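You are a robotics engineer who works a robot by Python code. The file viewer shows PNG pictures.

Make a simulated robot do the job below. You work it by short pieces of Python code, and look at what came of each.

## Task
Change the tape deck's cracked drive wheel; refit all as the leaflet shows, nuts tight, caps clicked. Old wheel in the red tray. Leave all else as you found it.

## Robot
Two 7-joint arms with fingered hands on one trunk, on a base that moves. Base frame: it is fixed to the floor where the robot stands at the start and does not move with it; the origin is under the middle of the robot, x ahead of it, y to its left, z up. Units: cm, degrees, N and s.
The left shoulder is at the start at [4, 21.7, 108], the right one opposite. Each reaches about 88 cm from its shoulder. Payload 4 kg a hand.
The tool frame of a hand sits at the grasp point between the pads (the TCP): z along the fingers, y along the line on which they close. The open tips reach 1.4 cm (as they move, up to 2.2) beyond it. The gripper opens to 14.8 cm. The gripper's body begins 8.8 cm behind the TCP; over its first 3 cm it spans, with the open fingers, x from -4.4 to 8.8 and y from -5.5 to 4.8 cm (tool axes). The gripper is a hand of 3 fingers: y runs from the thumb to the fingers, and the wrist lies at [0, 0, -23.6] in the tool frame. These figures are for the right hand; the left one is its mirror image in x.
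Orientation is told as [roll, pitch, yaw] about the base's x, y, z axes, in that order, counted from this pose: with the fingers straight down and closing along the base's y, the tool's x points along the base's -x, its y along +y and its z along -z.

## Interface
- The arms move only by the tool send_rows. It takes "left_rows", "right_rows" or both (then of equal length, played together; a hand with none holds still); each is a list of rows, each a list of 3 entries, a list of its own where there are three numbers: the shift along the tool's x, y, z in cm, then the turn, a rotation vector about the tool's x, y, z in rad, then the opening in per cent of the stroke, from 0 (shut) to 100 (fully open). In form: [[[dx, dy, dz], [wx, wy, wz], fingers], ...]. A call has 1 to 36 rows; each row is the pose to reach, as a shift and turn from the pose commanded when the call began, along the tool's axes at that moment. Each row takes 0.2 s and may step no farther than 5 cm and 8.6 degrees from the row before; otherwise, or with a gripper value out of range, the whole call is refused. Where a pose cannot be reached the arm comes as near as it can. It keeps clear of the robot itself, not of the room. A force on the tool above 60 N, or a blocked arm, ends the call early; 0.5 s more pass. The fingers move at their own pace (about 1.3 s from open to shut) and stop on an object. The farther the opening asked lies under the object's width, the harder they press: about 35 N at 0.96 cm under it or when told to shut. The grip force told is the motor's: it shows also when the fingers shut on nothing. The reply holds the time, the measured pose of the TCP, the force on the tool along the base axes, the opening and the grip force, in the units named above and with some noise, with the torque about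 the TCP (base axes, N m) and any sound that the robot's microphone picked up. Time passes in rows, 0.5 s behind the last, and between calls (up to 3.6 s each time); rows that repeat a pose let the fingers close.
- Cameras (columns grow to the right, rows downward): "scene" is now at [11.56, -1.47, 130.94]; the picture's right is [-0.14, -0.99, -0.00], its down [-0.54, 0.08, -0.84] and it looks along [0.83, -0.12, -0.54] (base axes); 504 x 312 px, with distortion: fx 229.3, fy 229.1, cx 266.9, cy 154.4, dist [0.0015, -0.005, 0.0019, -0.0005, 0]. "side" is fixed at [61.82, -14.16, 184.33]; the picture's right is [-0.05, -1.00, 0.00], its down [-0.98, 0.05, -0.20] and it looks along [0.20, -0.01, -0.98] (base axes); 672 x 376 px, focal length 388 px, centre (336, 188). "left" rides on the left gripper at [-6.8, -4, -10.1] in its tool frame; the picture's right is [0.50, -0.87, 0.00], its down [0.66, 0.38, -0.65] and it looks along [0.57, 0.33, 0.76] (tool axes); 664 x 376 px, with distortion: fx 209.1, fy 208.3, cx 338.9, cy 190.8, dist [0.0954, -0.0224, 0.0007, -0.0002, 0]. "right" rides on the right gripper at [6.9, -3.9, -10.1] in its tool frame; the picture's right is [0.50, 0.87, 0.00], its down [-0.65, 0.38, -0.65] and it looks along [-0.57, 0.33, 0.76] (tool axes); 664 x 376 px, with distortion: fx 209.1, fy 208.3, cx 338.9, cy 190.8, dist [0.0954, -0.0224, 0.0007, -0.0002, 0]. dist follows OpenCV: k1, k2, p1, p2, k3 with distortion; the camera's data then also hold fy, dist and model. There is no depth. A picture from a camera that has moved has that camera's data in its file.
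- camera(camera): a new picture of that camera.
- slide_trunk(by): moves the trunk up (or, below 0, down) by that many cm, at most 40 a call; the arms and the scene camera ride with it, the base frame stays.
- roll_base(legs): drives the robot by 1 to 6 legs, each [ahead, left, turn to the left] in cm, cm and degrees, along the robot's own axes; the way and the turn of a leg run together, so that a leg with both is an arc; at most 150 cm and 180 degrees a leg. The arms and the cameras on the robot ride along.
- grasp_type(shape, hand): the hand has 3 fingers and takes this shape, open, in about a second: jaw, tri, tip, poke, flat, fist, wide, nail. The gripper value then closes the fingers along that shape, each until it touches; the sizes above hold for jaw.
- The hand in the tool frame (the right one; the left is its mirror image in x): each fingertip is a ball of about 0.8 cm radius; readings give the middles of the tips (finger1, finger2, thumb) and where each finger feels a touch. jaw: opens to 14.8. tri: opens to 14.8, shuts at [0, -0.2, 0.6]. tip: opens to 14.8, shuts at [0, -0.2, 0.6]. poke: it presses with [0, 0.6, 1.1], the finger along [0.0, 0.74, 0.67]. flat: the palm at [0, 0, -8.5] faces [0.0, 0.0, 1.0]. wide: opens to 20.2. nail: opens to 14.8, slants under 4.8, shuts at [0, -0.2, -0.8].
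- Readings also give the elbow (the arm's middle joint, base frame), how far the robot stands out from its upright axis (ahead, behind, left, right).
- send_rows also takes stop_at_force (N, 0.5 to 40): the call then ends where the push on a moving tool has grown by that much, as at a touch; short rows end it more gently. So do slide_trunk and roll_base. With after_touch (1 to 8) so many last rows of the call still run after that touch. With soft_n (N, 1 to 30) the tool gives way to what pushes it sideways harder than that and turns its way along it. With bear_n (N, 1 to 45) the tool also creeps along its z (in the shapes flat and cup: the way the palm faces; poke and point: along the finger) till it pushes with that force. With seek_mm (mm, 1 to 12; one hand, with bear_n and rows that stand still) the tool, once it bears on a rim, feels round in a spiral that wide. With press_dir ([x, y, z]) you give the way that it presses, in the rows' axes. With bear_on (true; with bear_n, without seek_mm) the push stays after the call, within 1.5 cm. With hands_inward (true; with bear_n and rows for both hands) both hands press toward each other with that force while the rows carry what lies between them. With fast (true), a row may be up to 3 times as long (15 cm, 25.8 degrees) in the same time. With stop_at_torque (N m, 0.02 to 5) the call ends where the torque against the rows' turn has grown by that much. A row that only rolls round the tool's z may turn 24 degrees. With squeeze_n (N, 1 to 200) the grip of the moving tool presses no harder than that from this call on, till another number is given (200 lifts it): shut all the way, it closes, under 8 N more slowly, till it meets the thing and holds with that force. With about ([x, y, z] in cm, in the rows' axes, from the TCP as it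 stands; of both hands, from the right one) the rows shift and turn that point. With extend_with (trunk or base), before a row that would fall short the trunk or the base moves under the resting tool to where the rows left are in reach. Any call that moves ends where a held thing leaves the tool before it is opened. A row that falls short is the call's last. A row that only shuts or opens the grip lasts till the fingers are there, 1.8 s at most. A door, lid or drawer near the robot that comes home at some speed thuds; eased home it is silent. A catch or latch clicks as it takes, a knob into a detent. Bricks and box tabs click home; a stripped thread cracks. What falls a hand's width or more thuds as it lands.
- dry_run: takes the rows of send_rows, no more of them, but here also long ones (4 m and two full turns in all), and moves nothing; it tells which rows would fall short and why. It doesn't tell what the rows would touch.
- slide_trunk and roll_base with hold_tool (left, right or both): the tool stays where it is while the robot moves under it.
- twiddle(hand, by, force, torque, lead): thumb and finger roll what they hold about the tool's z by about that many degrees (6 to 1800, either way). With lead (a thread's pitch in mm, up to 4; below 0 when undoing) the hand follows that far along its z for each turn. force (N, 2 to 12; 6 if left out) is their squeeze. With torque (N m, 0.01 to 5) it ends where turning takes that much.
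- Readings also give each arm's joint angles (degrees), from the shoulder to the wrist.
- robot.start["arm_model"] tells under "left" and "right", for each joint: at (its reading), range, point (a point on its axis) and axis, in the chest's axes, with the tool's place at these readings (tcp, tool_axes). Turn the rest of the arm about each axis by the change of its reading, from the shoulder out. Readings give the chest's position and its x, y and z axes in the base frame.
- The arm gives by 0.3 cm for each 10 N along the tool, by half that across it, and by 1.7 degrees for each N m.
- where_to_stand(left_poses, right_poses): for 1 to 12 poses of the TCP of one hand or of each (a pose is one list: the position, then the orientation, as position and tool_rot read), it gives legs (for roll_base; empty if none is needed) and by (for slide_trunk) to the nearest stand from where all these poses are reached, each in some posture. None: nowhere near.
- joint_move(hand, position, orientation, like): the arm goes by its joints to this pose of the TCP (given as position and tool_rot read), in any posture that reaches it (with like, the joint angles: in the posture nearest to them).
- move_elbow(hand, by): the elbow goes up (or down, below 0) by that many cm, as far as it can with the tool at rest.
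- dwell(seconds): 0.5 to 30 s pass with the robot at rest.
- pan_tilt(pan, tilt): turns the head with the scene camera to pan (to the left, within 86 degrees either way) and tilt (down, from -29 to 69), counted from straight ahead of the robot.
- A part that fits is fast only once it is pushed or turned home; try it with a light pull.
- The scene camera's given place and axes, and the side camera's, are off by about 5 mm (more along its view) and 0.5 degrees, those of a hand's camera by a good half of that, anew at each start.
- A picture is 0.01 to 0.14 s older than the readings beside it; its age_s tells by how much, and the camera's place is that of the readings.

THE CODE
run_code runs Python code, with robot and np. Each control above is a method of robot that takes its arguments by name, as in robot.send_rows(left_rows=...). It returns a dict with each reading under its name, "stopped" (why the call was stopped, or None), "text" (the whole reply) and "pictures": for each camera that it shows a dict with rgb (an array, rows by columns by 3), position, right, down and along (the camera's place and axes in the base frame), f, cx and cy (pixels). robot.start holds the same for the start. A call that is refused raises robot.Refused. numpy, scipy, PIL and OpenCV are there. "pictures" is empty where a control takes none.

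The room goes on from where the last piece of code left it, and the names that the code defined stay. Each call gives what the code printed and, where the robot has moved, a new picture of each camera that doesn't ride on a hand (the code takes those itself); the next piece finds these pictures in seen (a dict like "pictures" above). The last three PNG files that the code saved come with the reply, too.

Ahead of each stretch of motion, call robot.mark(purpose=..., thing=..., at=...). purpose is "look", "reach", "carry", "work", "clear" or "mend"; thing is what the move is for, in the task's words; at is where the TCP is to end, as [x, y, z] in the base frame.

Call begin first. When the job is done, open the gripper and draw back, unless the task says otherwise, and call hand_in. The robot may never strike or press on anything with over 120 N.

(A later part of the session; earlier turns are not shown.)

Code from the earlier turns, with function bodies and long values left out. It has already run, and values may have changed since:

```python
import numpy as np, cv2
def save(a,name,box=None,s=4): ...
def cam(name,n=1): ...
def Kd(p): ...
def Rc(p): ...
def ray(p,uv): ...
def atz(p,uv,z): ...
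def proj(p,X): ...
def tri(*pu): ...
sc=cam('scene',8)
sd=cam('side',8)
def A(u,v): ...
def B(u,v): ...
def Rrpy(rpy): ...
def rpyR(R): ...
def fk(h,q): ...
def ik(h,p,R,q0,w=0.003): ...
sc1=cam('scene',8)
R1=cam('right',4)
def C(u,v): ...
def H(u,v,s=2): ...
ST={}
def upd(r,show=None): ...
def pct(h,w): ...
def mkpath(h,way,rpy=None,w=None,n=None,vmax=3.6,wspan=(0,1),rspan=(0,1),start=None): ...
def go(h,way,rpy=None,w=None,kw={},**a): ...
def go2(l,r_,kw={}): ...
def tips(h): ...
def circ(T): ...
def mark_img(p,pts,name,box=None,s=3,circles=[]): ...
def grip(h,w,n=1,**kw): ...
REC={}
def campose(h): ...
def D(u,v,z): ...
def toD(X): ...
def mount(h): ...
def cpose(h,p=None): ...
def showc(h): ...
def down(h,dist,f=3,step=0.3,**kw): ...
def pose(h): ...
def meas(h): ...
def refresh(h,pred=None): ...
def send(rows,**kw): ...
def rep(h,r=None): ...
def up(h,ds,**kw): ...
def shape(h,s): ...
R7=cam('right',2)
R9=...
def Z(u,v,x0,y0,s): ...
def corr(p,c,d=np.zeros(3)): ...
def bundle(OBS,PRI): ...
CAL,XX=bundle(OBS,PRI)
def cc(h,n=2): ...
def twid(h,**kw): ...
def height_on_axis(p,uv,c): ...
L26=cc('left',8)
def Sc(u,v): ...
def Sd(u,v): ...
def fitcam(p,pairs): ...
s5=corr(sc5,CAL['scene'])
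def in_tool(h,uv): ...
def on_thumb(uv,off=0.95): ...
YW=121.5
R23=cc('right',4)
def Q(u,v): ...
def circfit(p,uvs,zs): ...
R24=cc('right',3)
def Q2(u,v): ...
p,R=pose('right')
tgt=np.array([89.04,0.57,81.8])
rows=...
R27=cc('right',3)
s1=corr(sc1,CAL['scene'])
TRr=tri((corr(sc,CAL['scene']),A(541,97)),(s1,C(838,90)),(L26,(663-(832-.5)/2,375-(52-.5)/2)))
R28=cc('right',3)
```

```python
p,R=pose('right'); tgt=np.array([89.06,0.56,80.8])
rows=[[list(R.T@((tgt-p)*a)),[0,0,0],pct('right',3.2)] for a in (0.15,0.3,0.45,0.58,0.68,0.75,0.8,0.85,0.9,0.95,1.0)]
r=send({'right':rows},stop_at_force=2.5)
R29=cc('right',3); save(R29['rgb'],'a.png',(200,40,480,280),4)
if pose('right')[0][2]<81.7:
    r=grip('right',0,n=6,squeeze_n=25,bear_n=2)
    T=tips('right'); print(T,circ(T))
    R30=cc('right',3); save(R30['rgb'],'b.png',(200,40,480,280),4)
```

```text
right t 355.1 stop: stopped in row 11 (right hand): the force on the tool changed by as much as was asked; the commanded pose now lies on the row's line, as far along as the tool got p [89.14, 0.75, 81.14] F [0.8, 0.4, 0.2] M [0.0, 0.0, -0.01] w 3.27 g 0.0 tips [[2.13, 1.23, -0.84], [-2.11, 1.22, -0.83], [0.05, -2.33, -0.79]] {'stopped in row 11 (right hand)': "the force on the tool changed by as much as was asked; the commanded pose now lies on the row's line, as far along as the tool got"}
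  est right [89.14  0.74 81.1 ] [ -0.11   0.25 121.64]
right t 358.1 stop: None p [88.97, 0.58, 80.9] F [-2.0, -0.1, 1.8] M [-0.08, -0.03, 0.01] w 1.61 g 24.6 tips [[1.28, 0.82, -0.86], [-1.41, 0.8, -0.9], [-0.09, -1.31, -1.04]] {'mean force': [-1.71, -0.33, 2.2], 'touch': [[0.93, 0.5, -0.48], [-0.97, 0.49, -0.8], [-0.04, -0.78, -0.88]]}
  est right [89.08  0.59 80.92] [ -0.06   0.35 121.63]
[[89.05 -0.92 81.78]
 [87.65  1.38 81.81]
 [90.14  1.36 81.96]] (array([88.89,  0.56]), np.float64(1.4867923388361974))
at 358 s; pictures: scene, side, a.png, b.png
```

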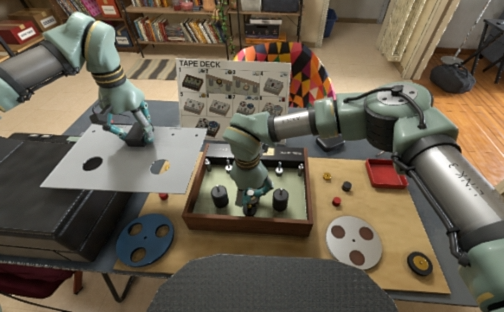

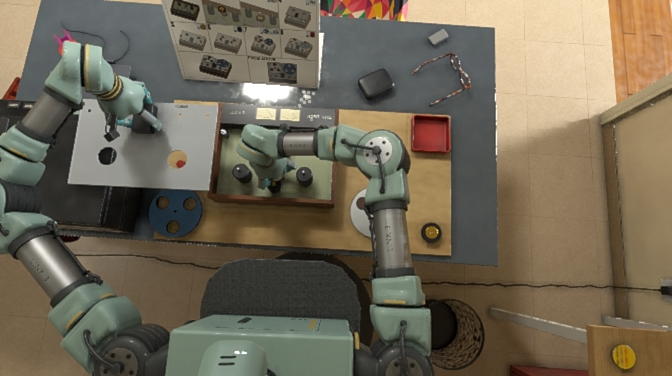

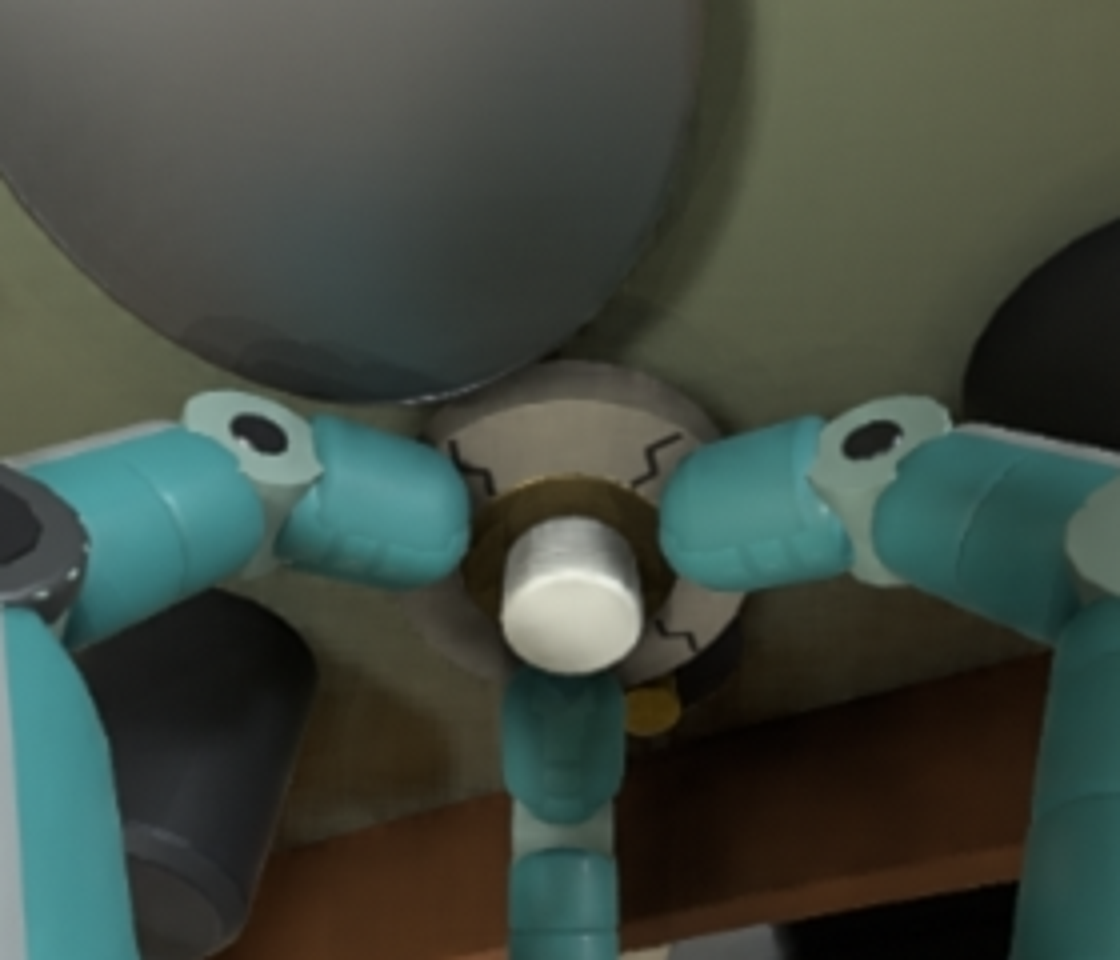

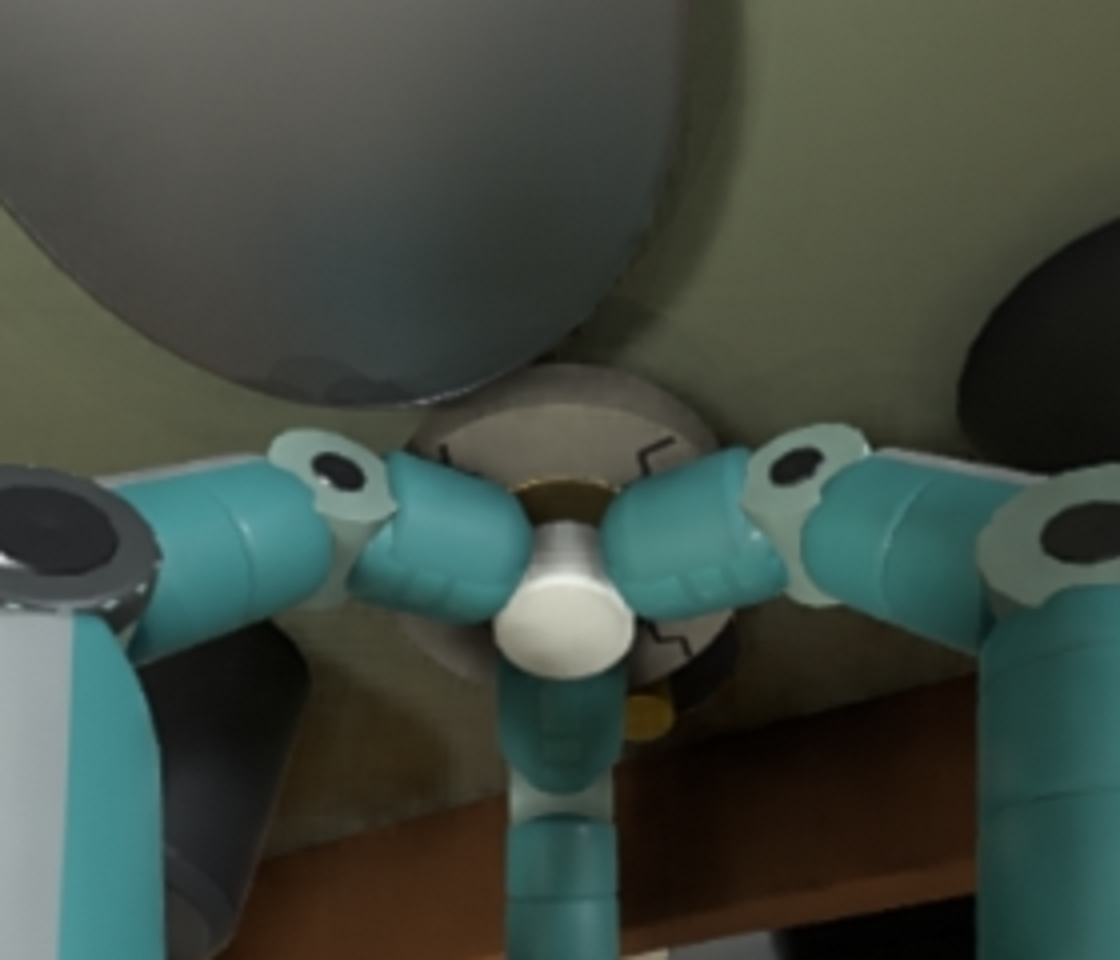

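```python
REC['wcap']=dict(p=pose('right')[0],c=np.array([89.0,0.56]),tips=ST['right_fingertips'])
robot.mark(purpose='work',thing='white cap on the drive wheel',at=[89.05,0.58,84.0])
r=up('right',(0.1,0.2,0.3,0.42,0.55,0.7,0.7,0.7),stop_at_force=25)
R31=cc('right',3); save(R31['rgb'],'a.png',(200,40,480,280),4)
```

```text
right t 359.9 stop: None p [89.1, 0.55, 81.58] F [-0.1, -0.8, -0.1] M [0.01, 0.0, 0.02] w 1.57 g 25.0 tips [[1.25, 0.67, -1.0], [-1.25, 0.69, -1.15], [-0.09, -1.31, -1.04]] {'heard': 'pop', 'mean force': [0.29, 0.12, -0.51], 'touch': [[0.86, 0.36, -0.97], [-0.79, 0.54, -1.08], [-0.07, -1.02, -1.09]]}
  est right [89.09  0.55 81.58] [ -0.12   0.2  121.68]
at 360 s; pictures: scene, side, a.png
```

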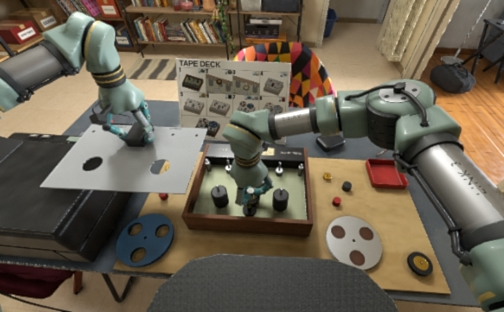

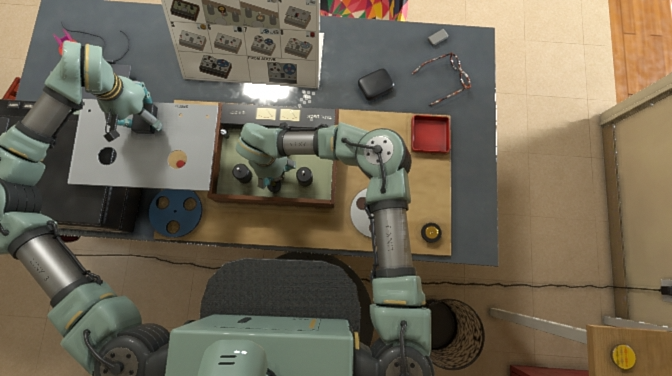

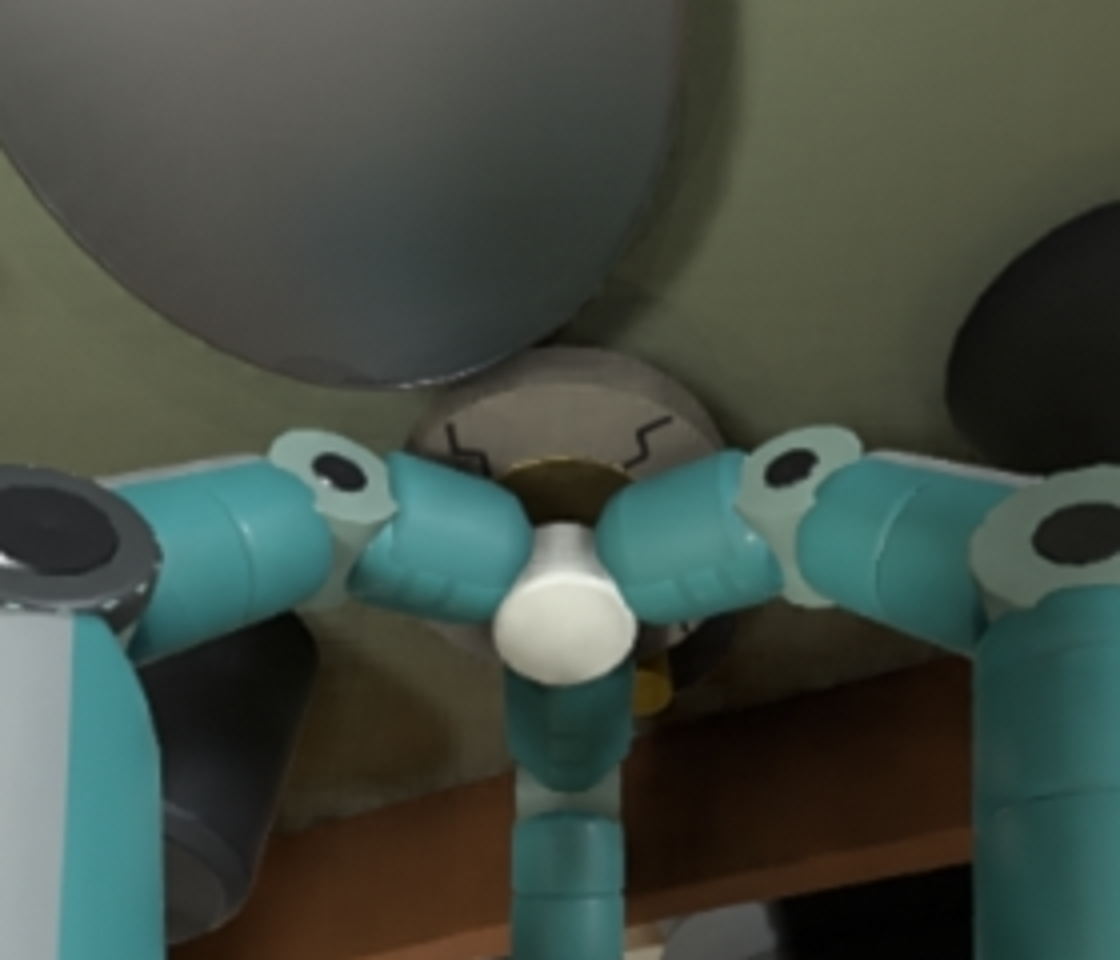

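```python
robot.mark(purpose='carry',thing='white cap',at=list(D(3.5,-37,74.0)))
p=pose('right')[0]
r=go('right',[p+[0,0,3.5]],[0,0,YW],n=4)
R32=cc('right',4); save(R32['rgb'],'a.png',(200,40,480,280),4)
r=go('right',[D(1.5,-2,88.5),D(2,-10,90),D(3,-25,87),D(3.5,-36,81),D(3.5,-37,75.2)],[0,0,YW])
r=down('right',1.8,f=2.5,step=0.2)
REC['wcap']['store']=pose('right')[0]
R33=cc('right',3); save(R33['rgb'],'b.png',None,2)
```

```text
right t 361.3 stop: None p [89.22, 0.6, 85.08] F [0.4, 0.4, 0.2] M [-0.03, -0.01, -0.04] w 1.58 g 25.2 tips [[1.25, 0.67, -1.0], [-1.22, 0.89, -1.04], [-0.09, -1.31, -1.04]] {'touch': [[0.93, 0.44, -0.98], [-0.9, 0.52, -1.04], [-0.07, -0.91, -1.07]]}
  est right [89.18  0.56 85.09] [  0.33  -0.07 121.69]
right t 365.4 stop: None p [87.24, -36.57, 74.91] F [0.6, 0.5, -0.1] M [-0.03, -0.01, 0.01] w 1.53 g 25.0 tips [[1.11, 0.52, -1.11], [-1.18, 0.65, -1.01], [-0.07, -1.51, -0.87]] {'touch': [[0.84, 0.27, -1.11], [-0.86, 0.33, -0.91], [0.04, -1.13, -0.98]]}
  est right [ 87.34 -36.53  74.91] [  0.01   0.1  121.21]
right t 367.4 stop: stopped in row 8 (right hand): the force on the tool changed by as much as was asked; the commanded pose now lies on the row's line, as far along as the tool got p [87.58, -36.45, 74.0] F [-0.3, -0.2, 1.4] M [-0.02, 0.0, -0.02] w 1.53 g 25.2 tips [[1.21, 0.56, -1.03], [-1.07, 0.58, -0.95], [-0.03, -1.7, -1.01]] {'stopped in row 8 (right hand)': "the force on the tool changed by as much as was asked; the commanded pose now lies on the row's line, as far along as the tool got", 'touch': [[0.93, 0.19, -0.96], [-0.77, 0.29, -0.98], [-0.05, -1.09, -0.98]]}
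  est right [ 87.57 -36.44  74.  ] [ -0.19  -0.39 121.18]
at 367 s; pictures: scene, side, a.png, b.png
```

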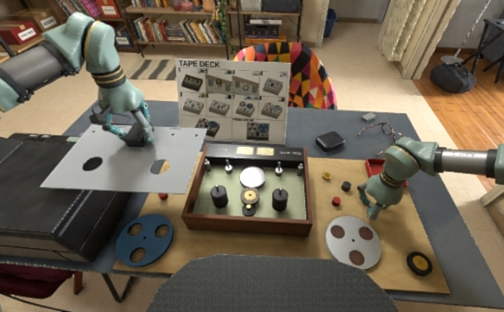

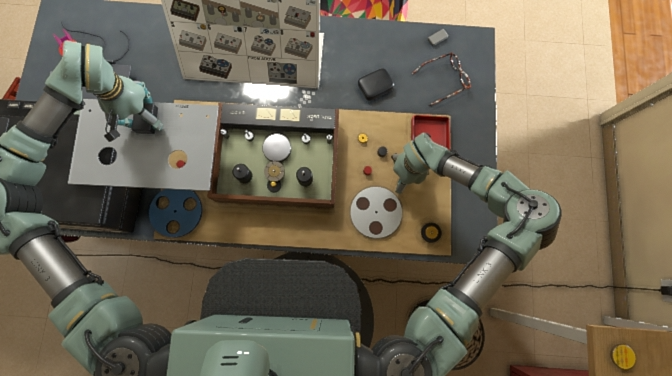

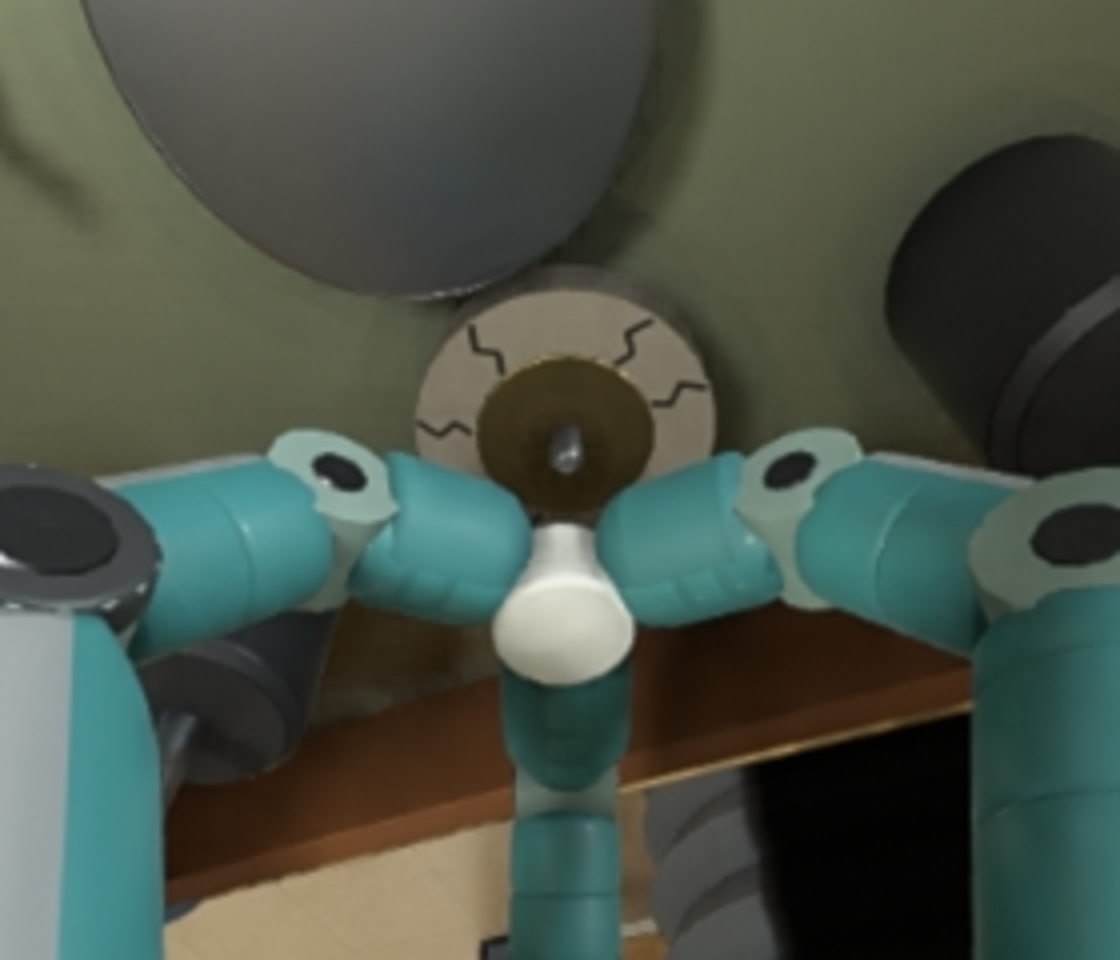

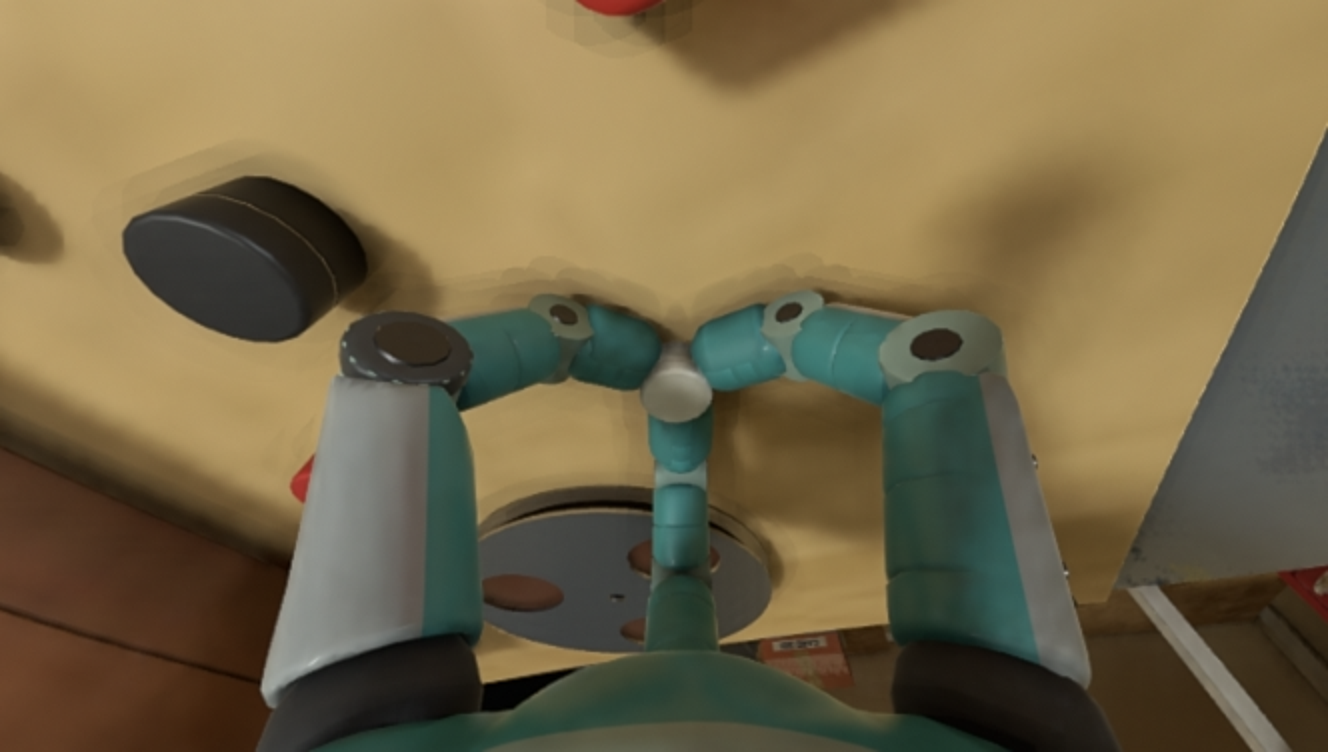

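```python
robot.mark(purpose='clear',thing='white cap',at=list(D(3,-33,86)))
r=send({'right':[[[0,0,-0.05],[0,0,0],pct('right',3.3)]]*4})
R34=cc('right',3); save(R34['rgb'],'a.png',(200,40,480,280),3)
p=pose('right')[0]
r=go('right',[p+[0,0,4],D(3,-30,88.5)],[0,0,123])
robot.mark(purpose='reach',thing='cracked drive wheel',at=list(D(1.13,0.86,81.25)))
shape('right','tip')
YW=124.5
WC=np.array([1.28,0.02]); OFF=0.85*np.array([np.cos(np.radians(100)),np.sin(np.radians(100))])
g=WC+OFF
r=go('right',[D(2,-12,90),D(g[0],g[1]-1,88.5),D(g[0],g[1],84)],[0,0,YW],w=7.7,wspan=(0,0.5))
R35=cc('right',3); T=tips('right'); print([toD(t) for t in T])
mark_img(R35,[[t[0],t[1],80.4] for t in T]+[D(*WC,81.1)],'b.png',(200,20,480,260),4,circles=[([t[0],t[1],80.4],0.95) for t in T])
```

```text
right t 369.3 stop: None p [87.45, -36.46, 74.16] F [1.1, 0.3, 3.4] M [0.02, -0.01, 0.01] w 3.31 g 0.1 tips [[2.13, 1.24, -0.79], [-2.13, 1.22, -0.82], [-0.02, -2.47, -0.83]] {'mean force': [0.8, 0.33, 2.02], 'touch': [[1.82, 1.05, 0.08], None, [0.0, -2.35, 0.05]]}
  est right [ 87.52 -36.47  74.15] [ -0.24  -0.27 121.22]
right t 371.2 stop: None p [87.71, -29.45, 88.37] F [0.2, 0.7, 0.7] M [0.03, 0.01, 0.01] w 3.37 g 0.0 tips [[2.13, 1.24, -0.79], [-2.13, 1.22, -0.82], [-0.02, -2.47, -0.83]] 
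  est right [ 87.81 -29.45  88.39] [  0.07   0.2  122.8 ]
right t 372.1 stop: None p [87.72, -29.49, 88.33] F [0.6, -1.0, -0.3] M [-0.02, 0.02, -0.01] w 14.19 g 0.0 tips [[7.04, 3.96, 0.69], [-6.91, 4.05, 0.64], [-0.02, -8.12, 0.65]] 
right t 375.5 stop: None p [88.88, 1.44, 84.01] F [0.3, -0.4, 0.7] M [-0.02, 0.02, 0.0] w 7.67 g 0.1 tips [[3.98, 2.29, 0.59], [-4.0, 2.3, 0.6], [-0.01, -4.71, 0.65]] 
  est right [88.92  1.38 84.04] [ -0.02  -0.04 124.63]
[array([ 1.89, -3.69]), array([-3.26,  2.41]), array([4.67, 3.87])]
at 375 s; pictures: scene, side, a.png, b.png
```

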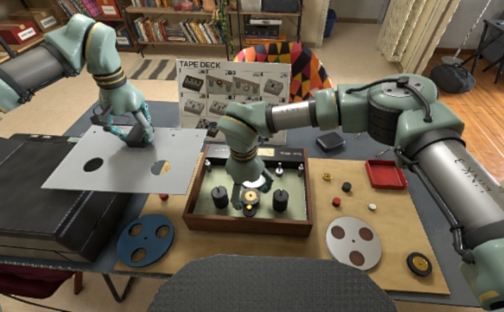

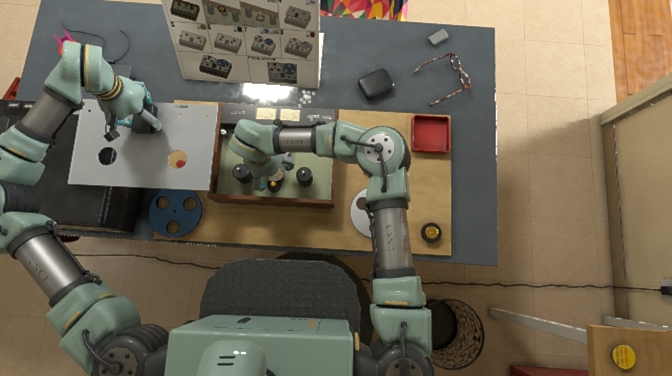

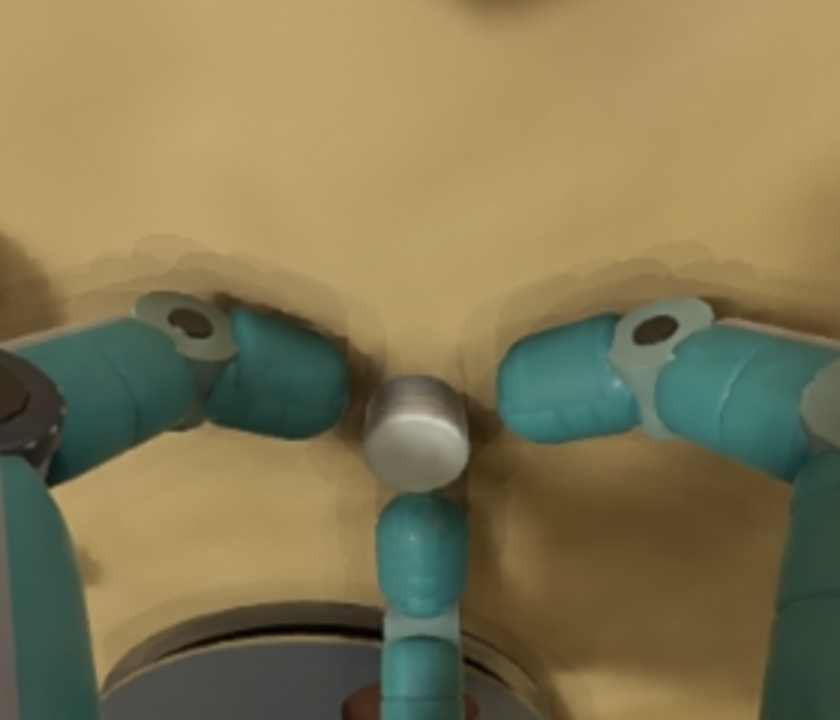

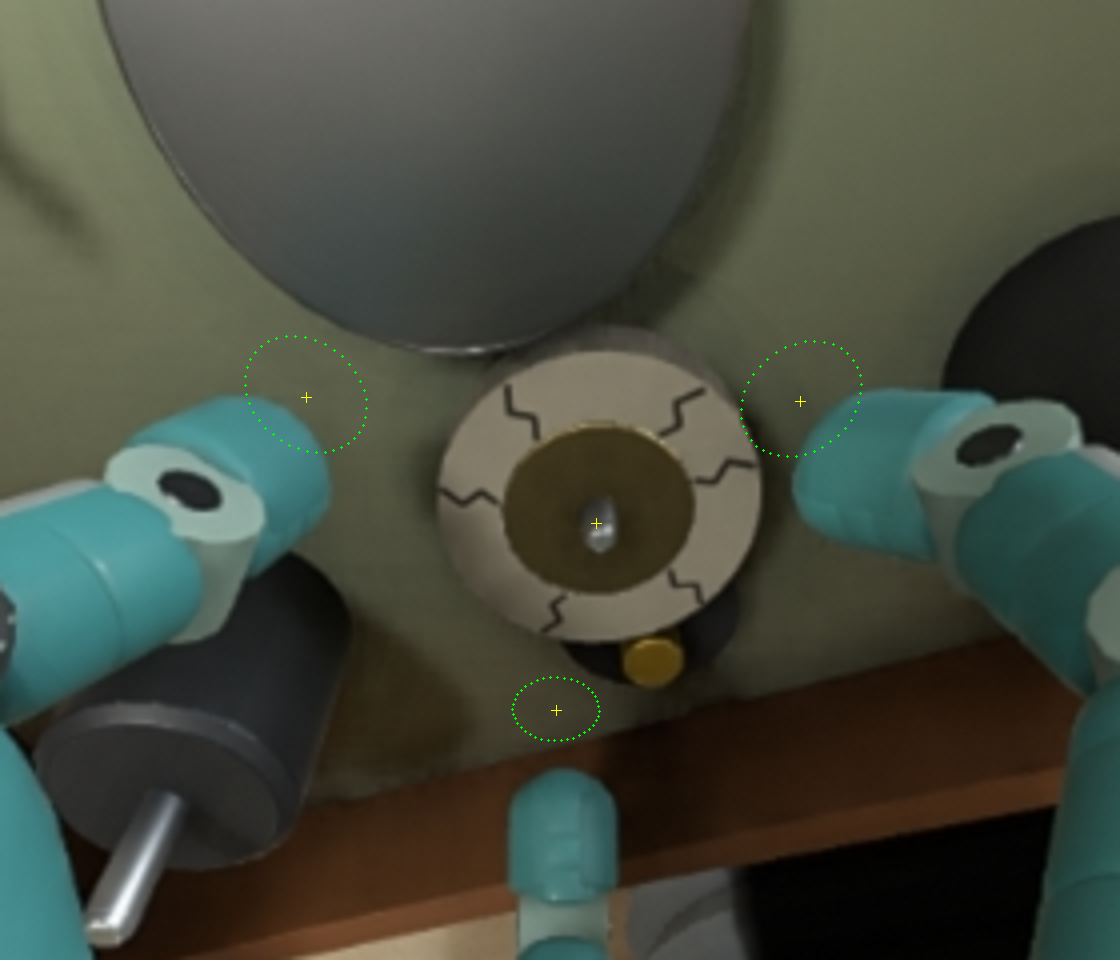

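```python
r=go('right',[D(g[0],g[1],81.2)],[0,0,YW],kw=dict(stop_at_force=3),n=5)
R36=cc('right',3); save(R36['rgb'],'a.png',(200,40,480,280),4)
if r['stopped'] is None:
    r=grip('right',0,n=2,squeeze_n=12)
    T=tips('right'); print(T,circ(T),toD(circ(T)[0]))
    REC['wheel']=dict(p=pose('right')[0],c=circ(T)[0],tips=ST['right_fingertips'])
    R37=cc('right',3); save(R37['rgb'],'b.png',(200,40,480,280),4)
    robot.mark(purpose='carry',thing='cracked drive wheel',at=list(D(16,-44,76.5)))
    r=up('right',(0.15,0.4,0.7,1.1,1.5,2.0,2.6,3.3,4.0),stop_at_force=10)
    R38=cc('right',4); save(R38['rgb'],'c.png',(200,40,480,280),4)
```

```text
right t 377.3 stop: None p [88.84, 1.45, 81.18] F [0.0, -0.3, -0.2] M [0.0, -0.01, 0.02] w 7.67 g 0.0 tips [[3.98, 2.29, 0.59], [-4.0, 2.3, 0.6], [-0.01, -4.71, 0.65]] 
  est right [88.91  1.46 81.2 ] [ -0.05  -0.06 124.68]
right t 379.3 stop: None p [88.89, 1.46, 81.22] F [-0.9, 0.6, 0.5] M [0.04, 0.02, 0.02] w 4.66 g 12.2 tips [[3.65, 2.09, 0.6], [-2.38, 1.28, 0.52], [-0.01, -2.76, 0.64]] {'mean force': [-0.07, 0.09, 0.07], 'touch': [[3.18, 1.77, 0.6], [-1.86, 1.03, 0.5], [0.18, -2.19, 0.61]]}
  est right [88.91  1.49 81.22] [ -0.05  -0.06 124.68]
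[[89.26 -2.7  80.61]
 [86.5   2.72 80.7 ]
 [91.17  3.07 80.58]] (array([89.01,  0.58]), np.float64(3.2942176906089107)) [1.24 0.04]
right t 381.8 stop: None p [89.08, 1.37, 85.11] F [0.5, -0.1, -0.9] M [0.01, 0.0, 0.02] w 4.66 g 12.3 tips [[3.72, 1.98, 0.61], [-2.21, 1.39, 0.49], [-0.01, -2.76, 0.64]] {'touch': [[3.28, 1.78, 0.57], [-1.66, 1.18, 0.45], [0.19, -2.19, 0.58]]}
  est right [89.    1.46 85.19] [ -0.1   -0.09 124.68]
at 382 s; pictures: scene, side, a.png, b.png, c.png
```

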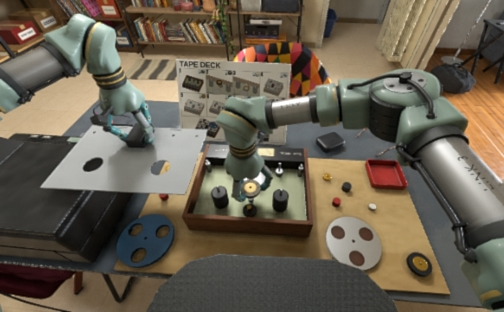

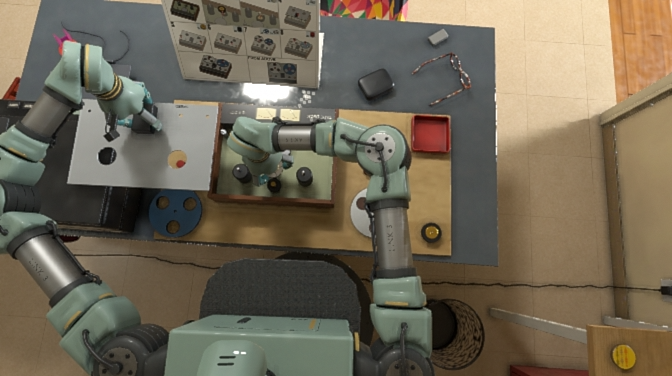

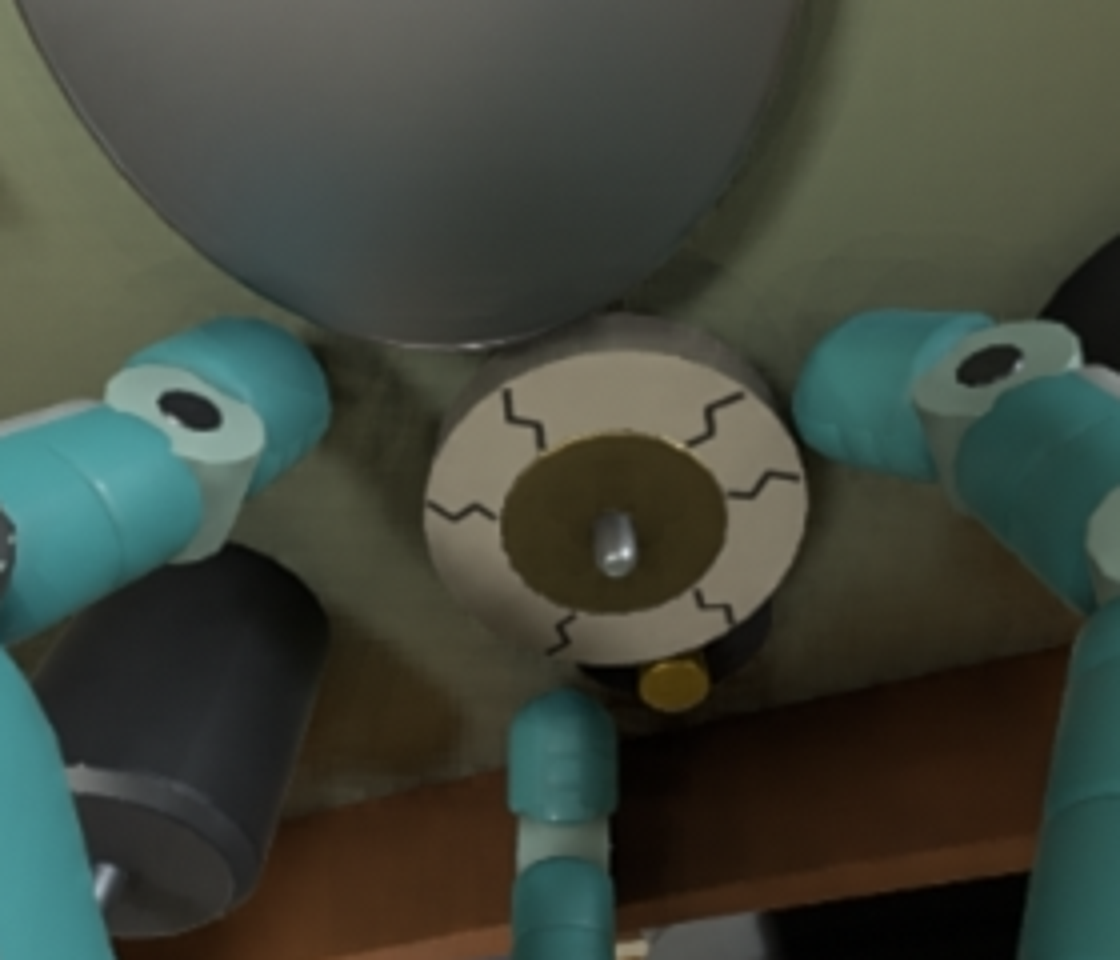

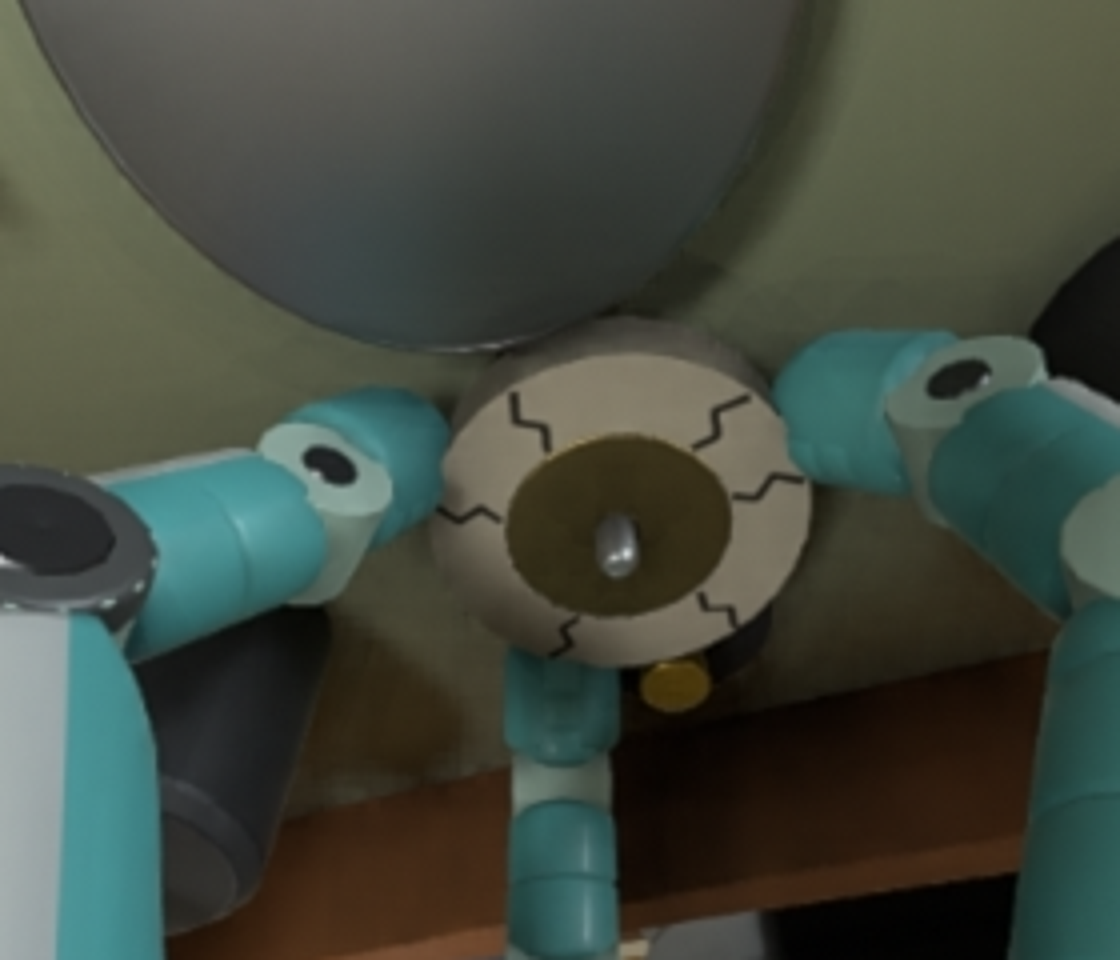

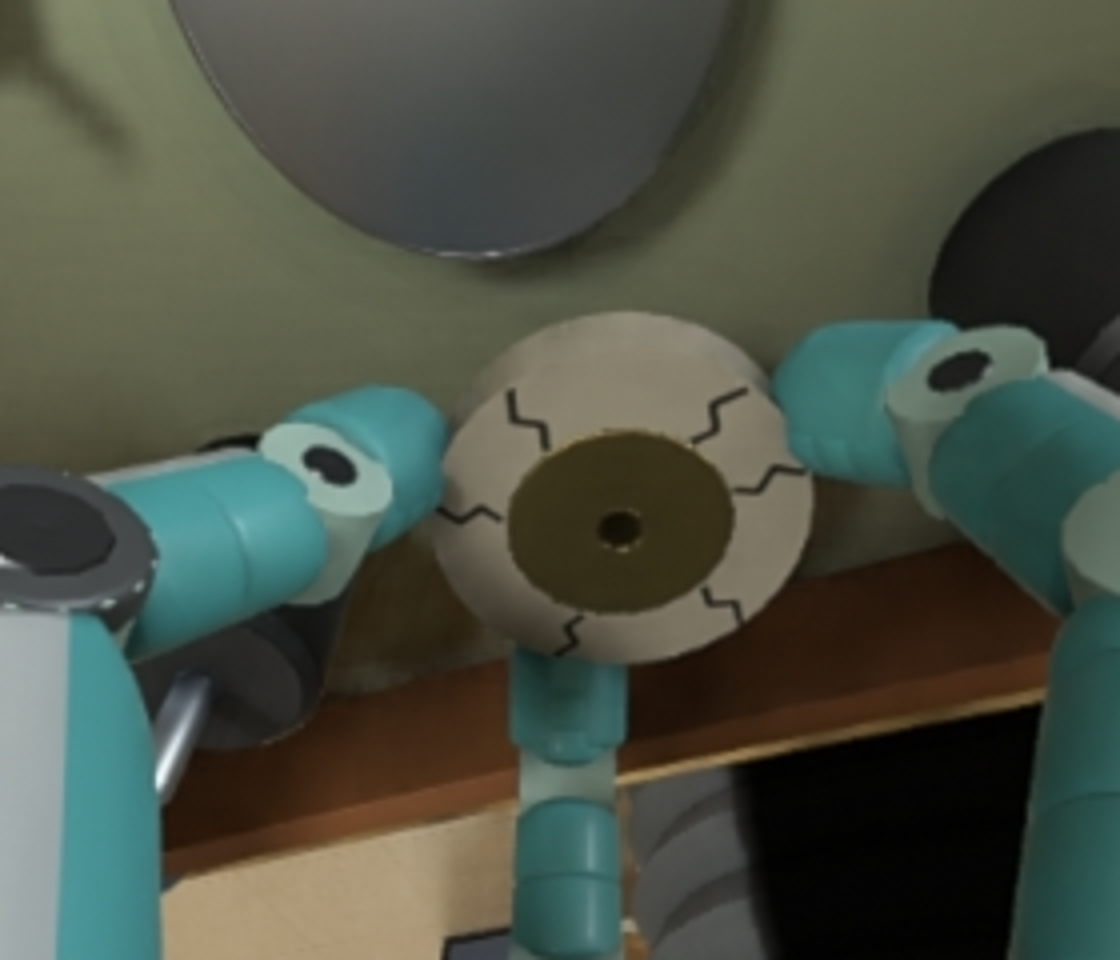

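```python
r=go('right',[D(1.5,-1,89),D(3.5,-9,90.5),D(11,-30,88),D(16.1,-42.5,83),D(16.3,-42.9,80.5)],[0,0,YW])
R39=cc('right',3); save(R39['rgb'],'a.png',None,2)
sc6=corr(cam('scene',6),CAL['scene']); save(sc6['rgb'],'b.png',(170,130,330,240),7)
sd6=corr(cam('side',6),CAL['side']); save(sd6['rgb'],'c.png',(340,90,480,260),6)
```

```text
right t 387.0 stop: None p [99.69, -43.6, 80.44] F [-0.4, 0.1, 0.5] M [-0.01, -0.02, 0.01] w 4.65 g 12.0 tips [[3.65, 2.01, 0.55], [-2.21, 1.39, 0.49], [-0.01, -2.76, 0.64]] {'touch': [[3.15, 1.8, 0.55], [-1.82, 1.17, 0.45], [0.16, -2.16, 0.62]]}
  est right [ 99.74 -43.62  80.5 ] [  0.07   0.18 124.21]
at 387 s; pictures: scene, side, a.png, b.png, c.png
```

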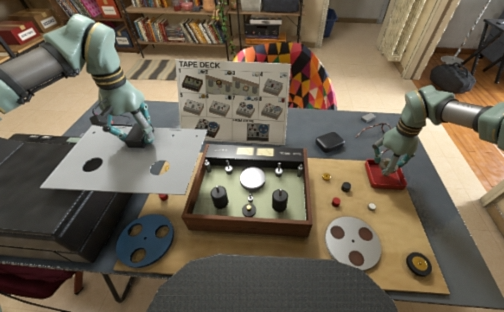

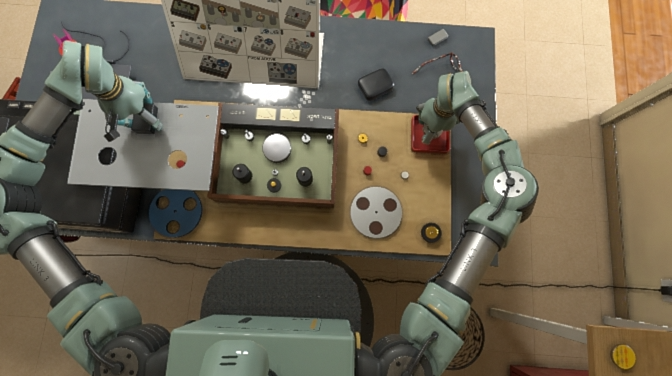

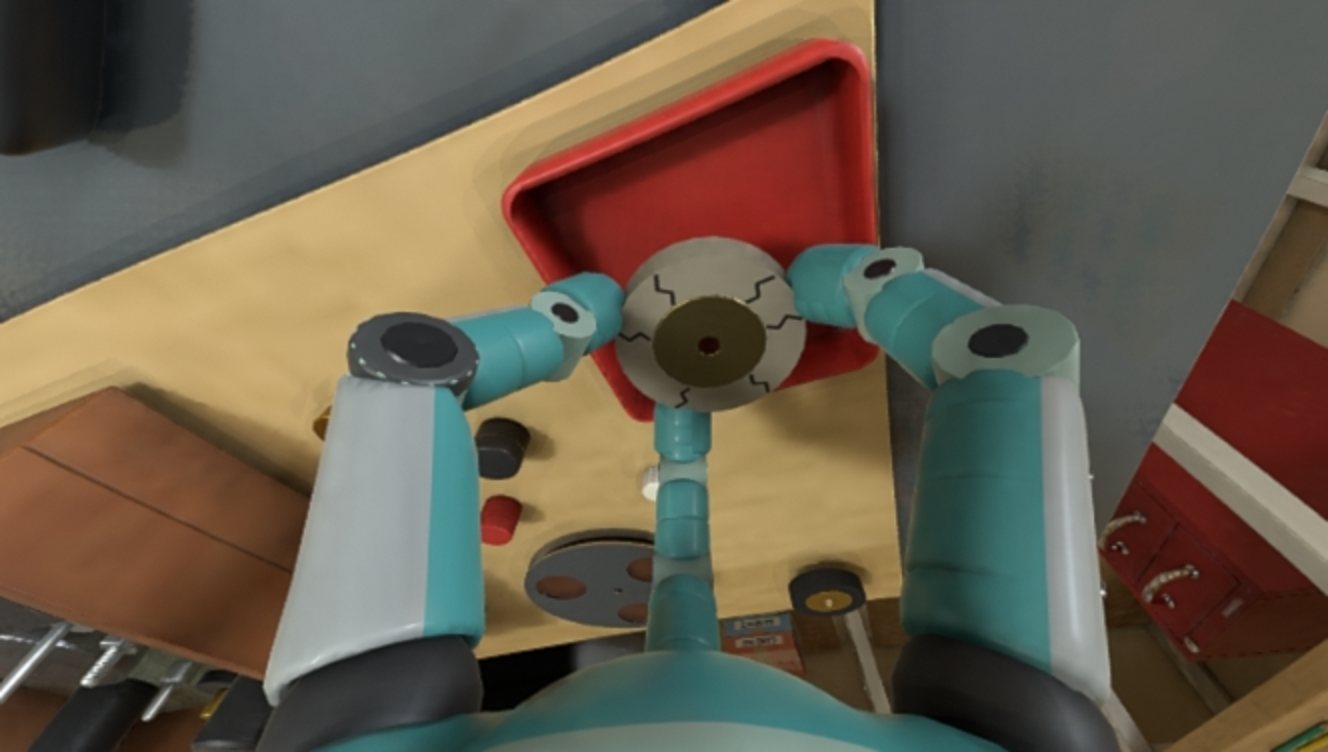

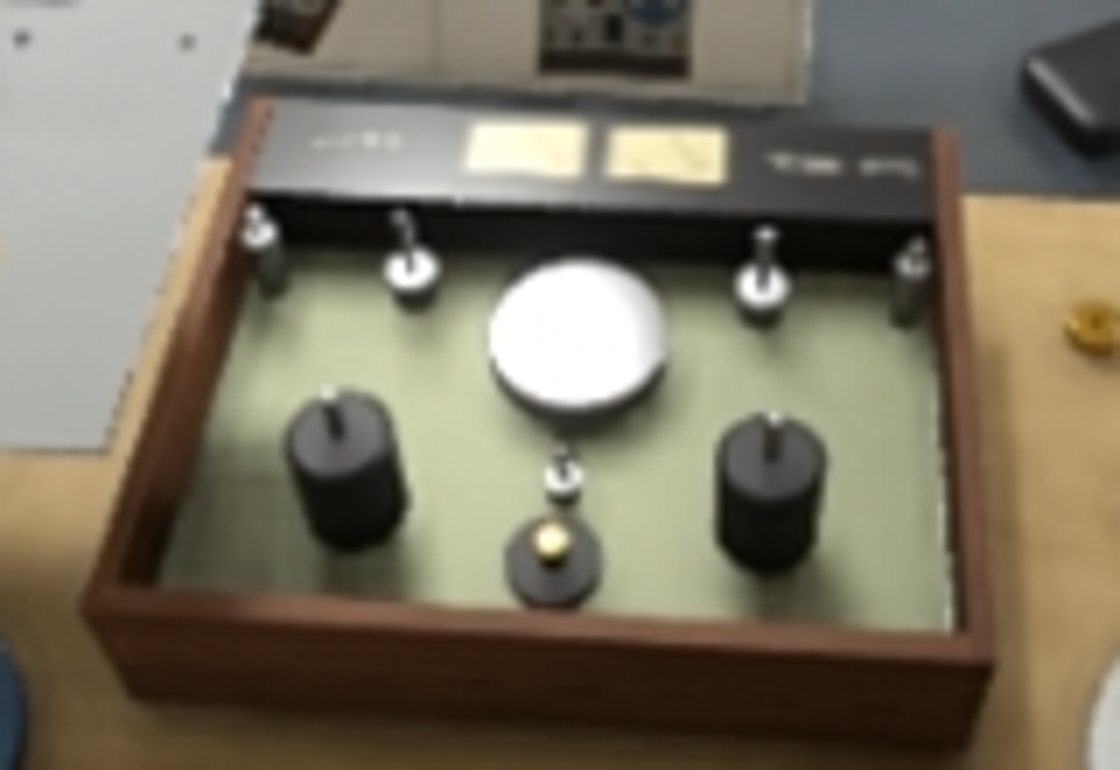

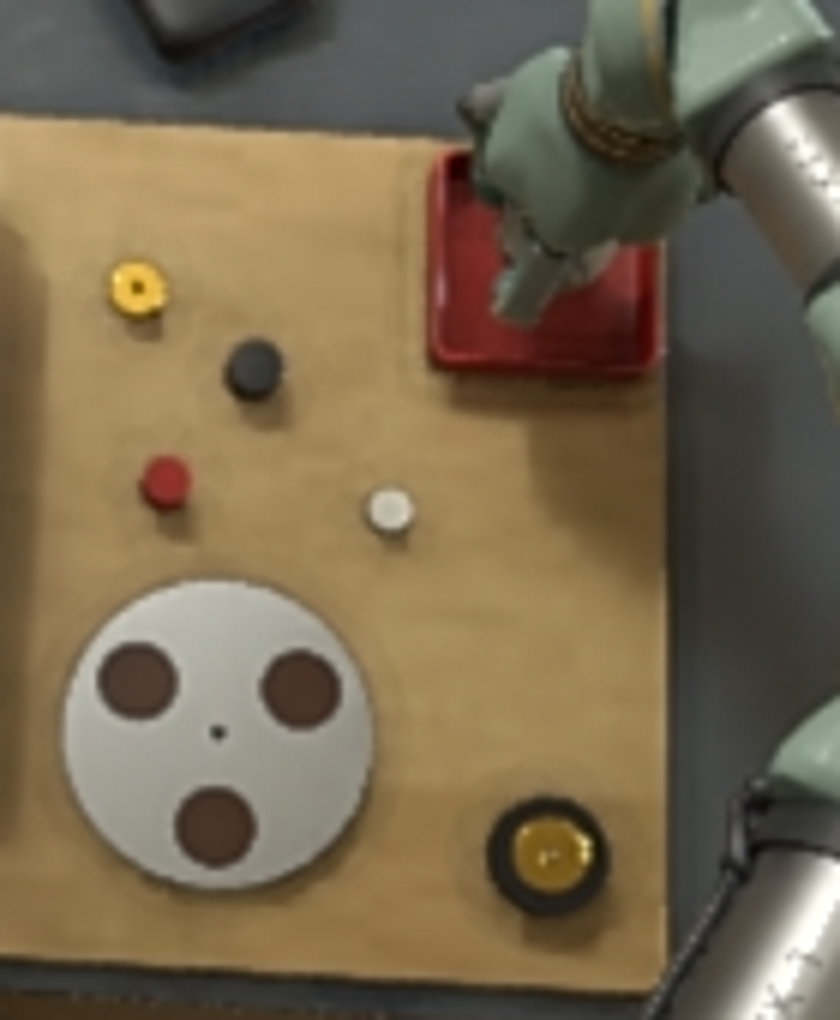

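```python
sdc=corr(sd,CAL['side'])
for a,b in [((505,195),(1049,463)),((862,42),(1202,466)),((635,420),(1046,605)),((880,366),(1199,610))]:
    X,e=tri((R39,H(*a)),(sdc,B(*b))); print(X,e,toD(X))
for uv in [(516,205),(845,60),(680,125),(862,200),(545,255)]: print(toD(atz(R39,H(*uv),76.7)))
print([toD(t) for t in tips('right')])
print('new wheel',tri((R39,H(828,603)),(sd6,Z(551,855,340,90,6)),(corr(R1,CAL['right']),H(810,219))))
```

```text
[105.4  -39.97  76.31] [0.34, 0.34] [ 21.44 -38.75]
[104.33 -50.47  78.  ] [0.09, 0.09] [ 21.38 -49.31]
[ 94.63 -38.75  76.41] [0.13, 0.13] [ 10.61 -38.57]
[ 93.67 -49.58  77.11] [0.07, 0.07] [ 10.69 -49.44]
[ 20.91 -39.32]
[ 20.98 -49.18]
[ 21.18 -44.84]
[ 17.35 -49.41]
[ 19.23 -39.27]
[array([ 16.95, -47.02]), array([ 13.68, -42.12]), array([ 18.28, -41.16])]
new wheel (array([ 70.74, -42.41,  76.42]), [0.07, 0.25, 0.23])
at 387 s; pictures: none, as the robot has not moved
```

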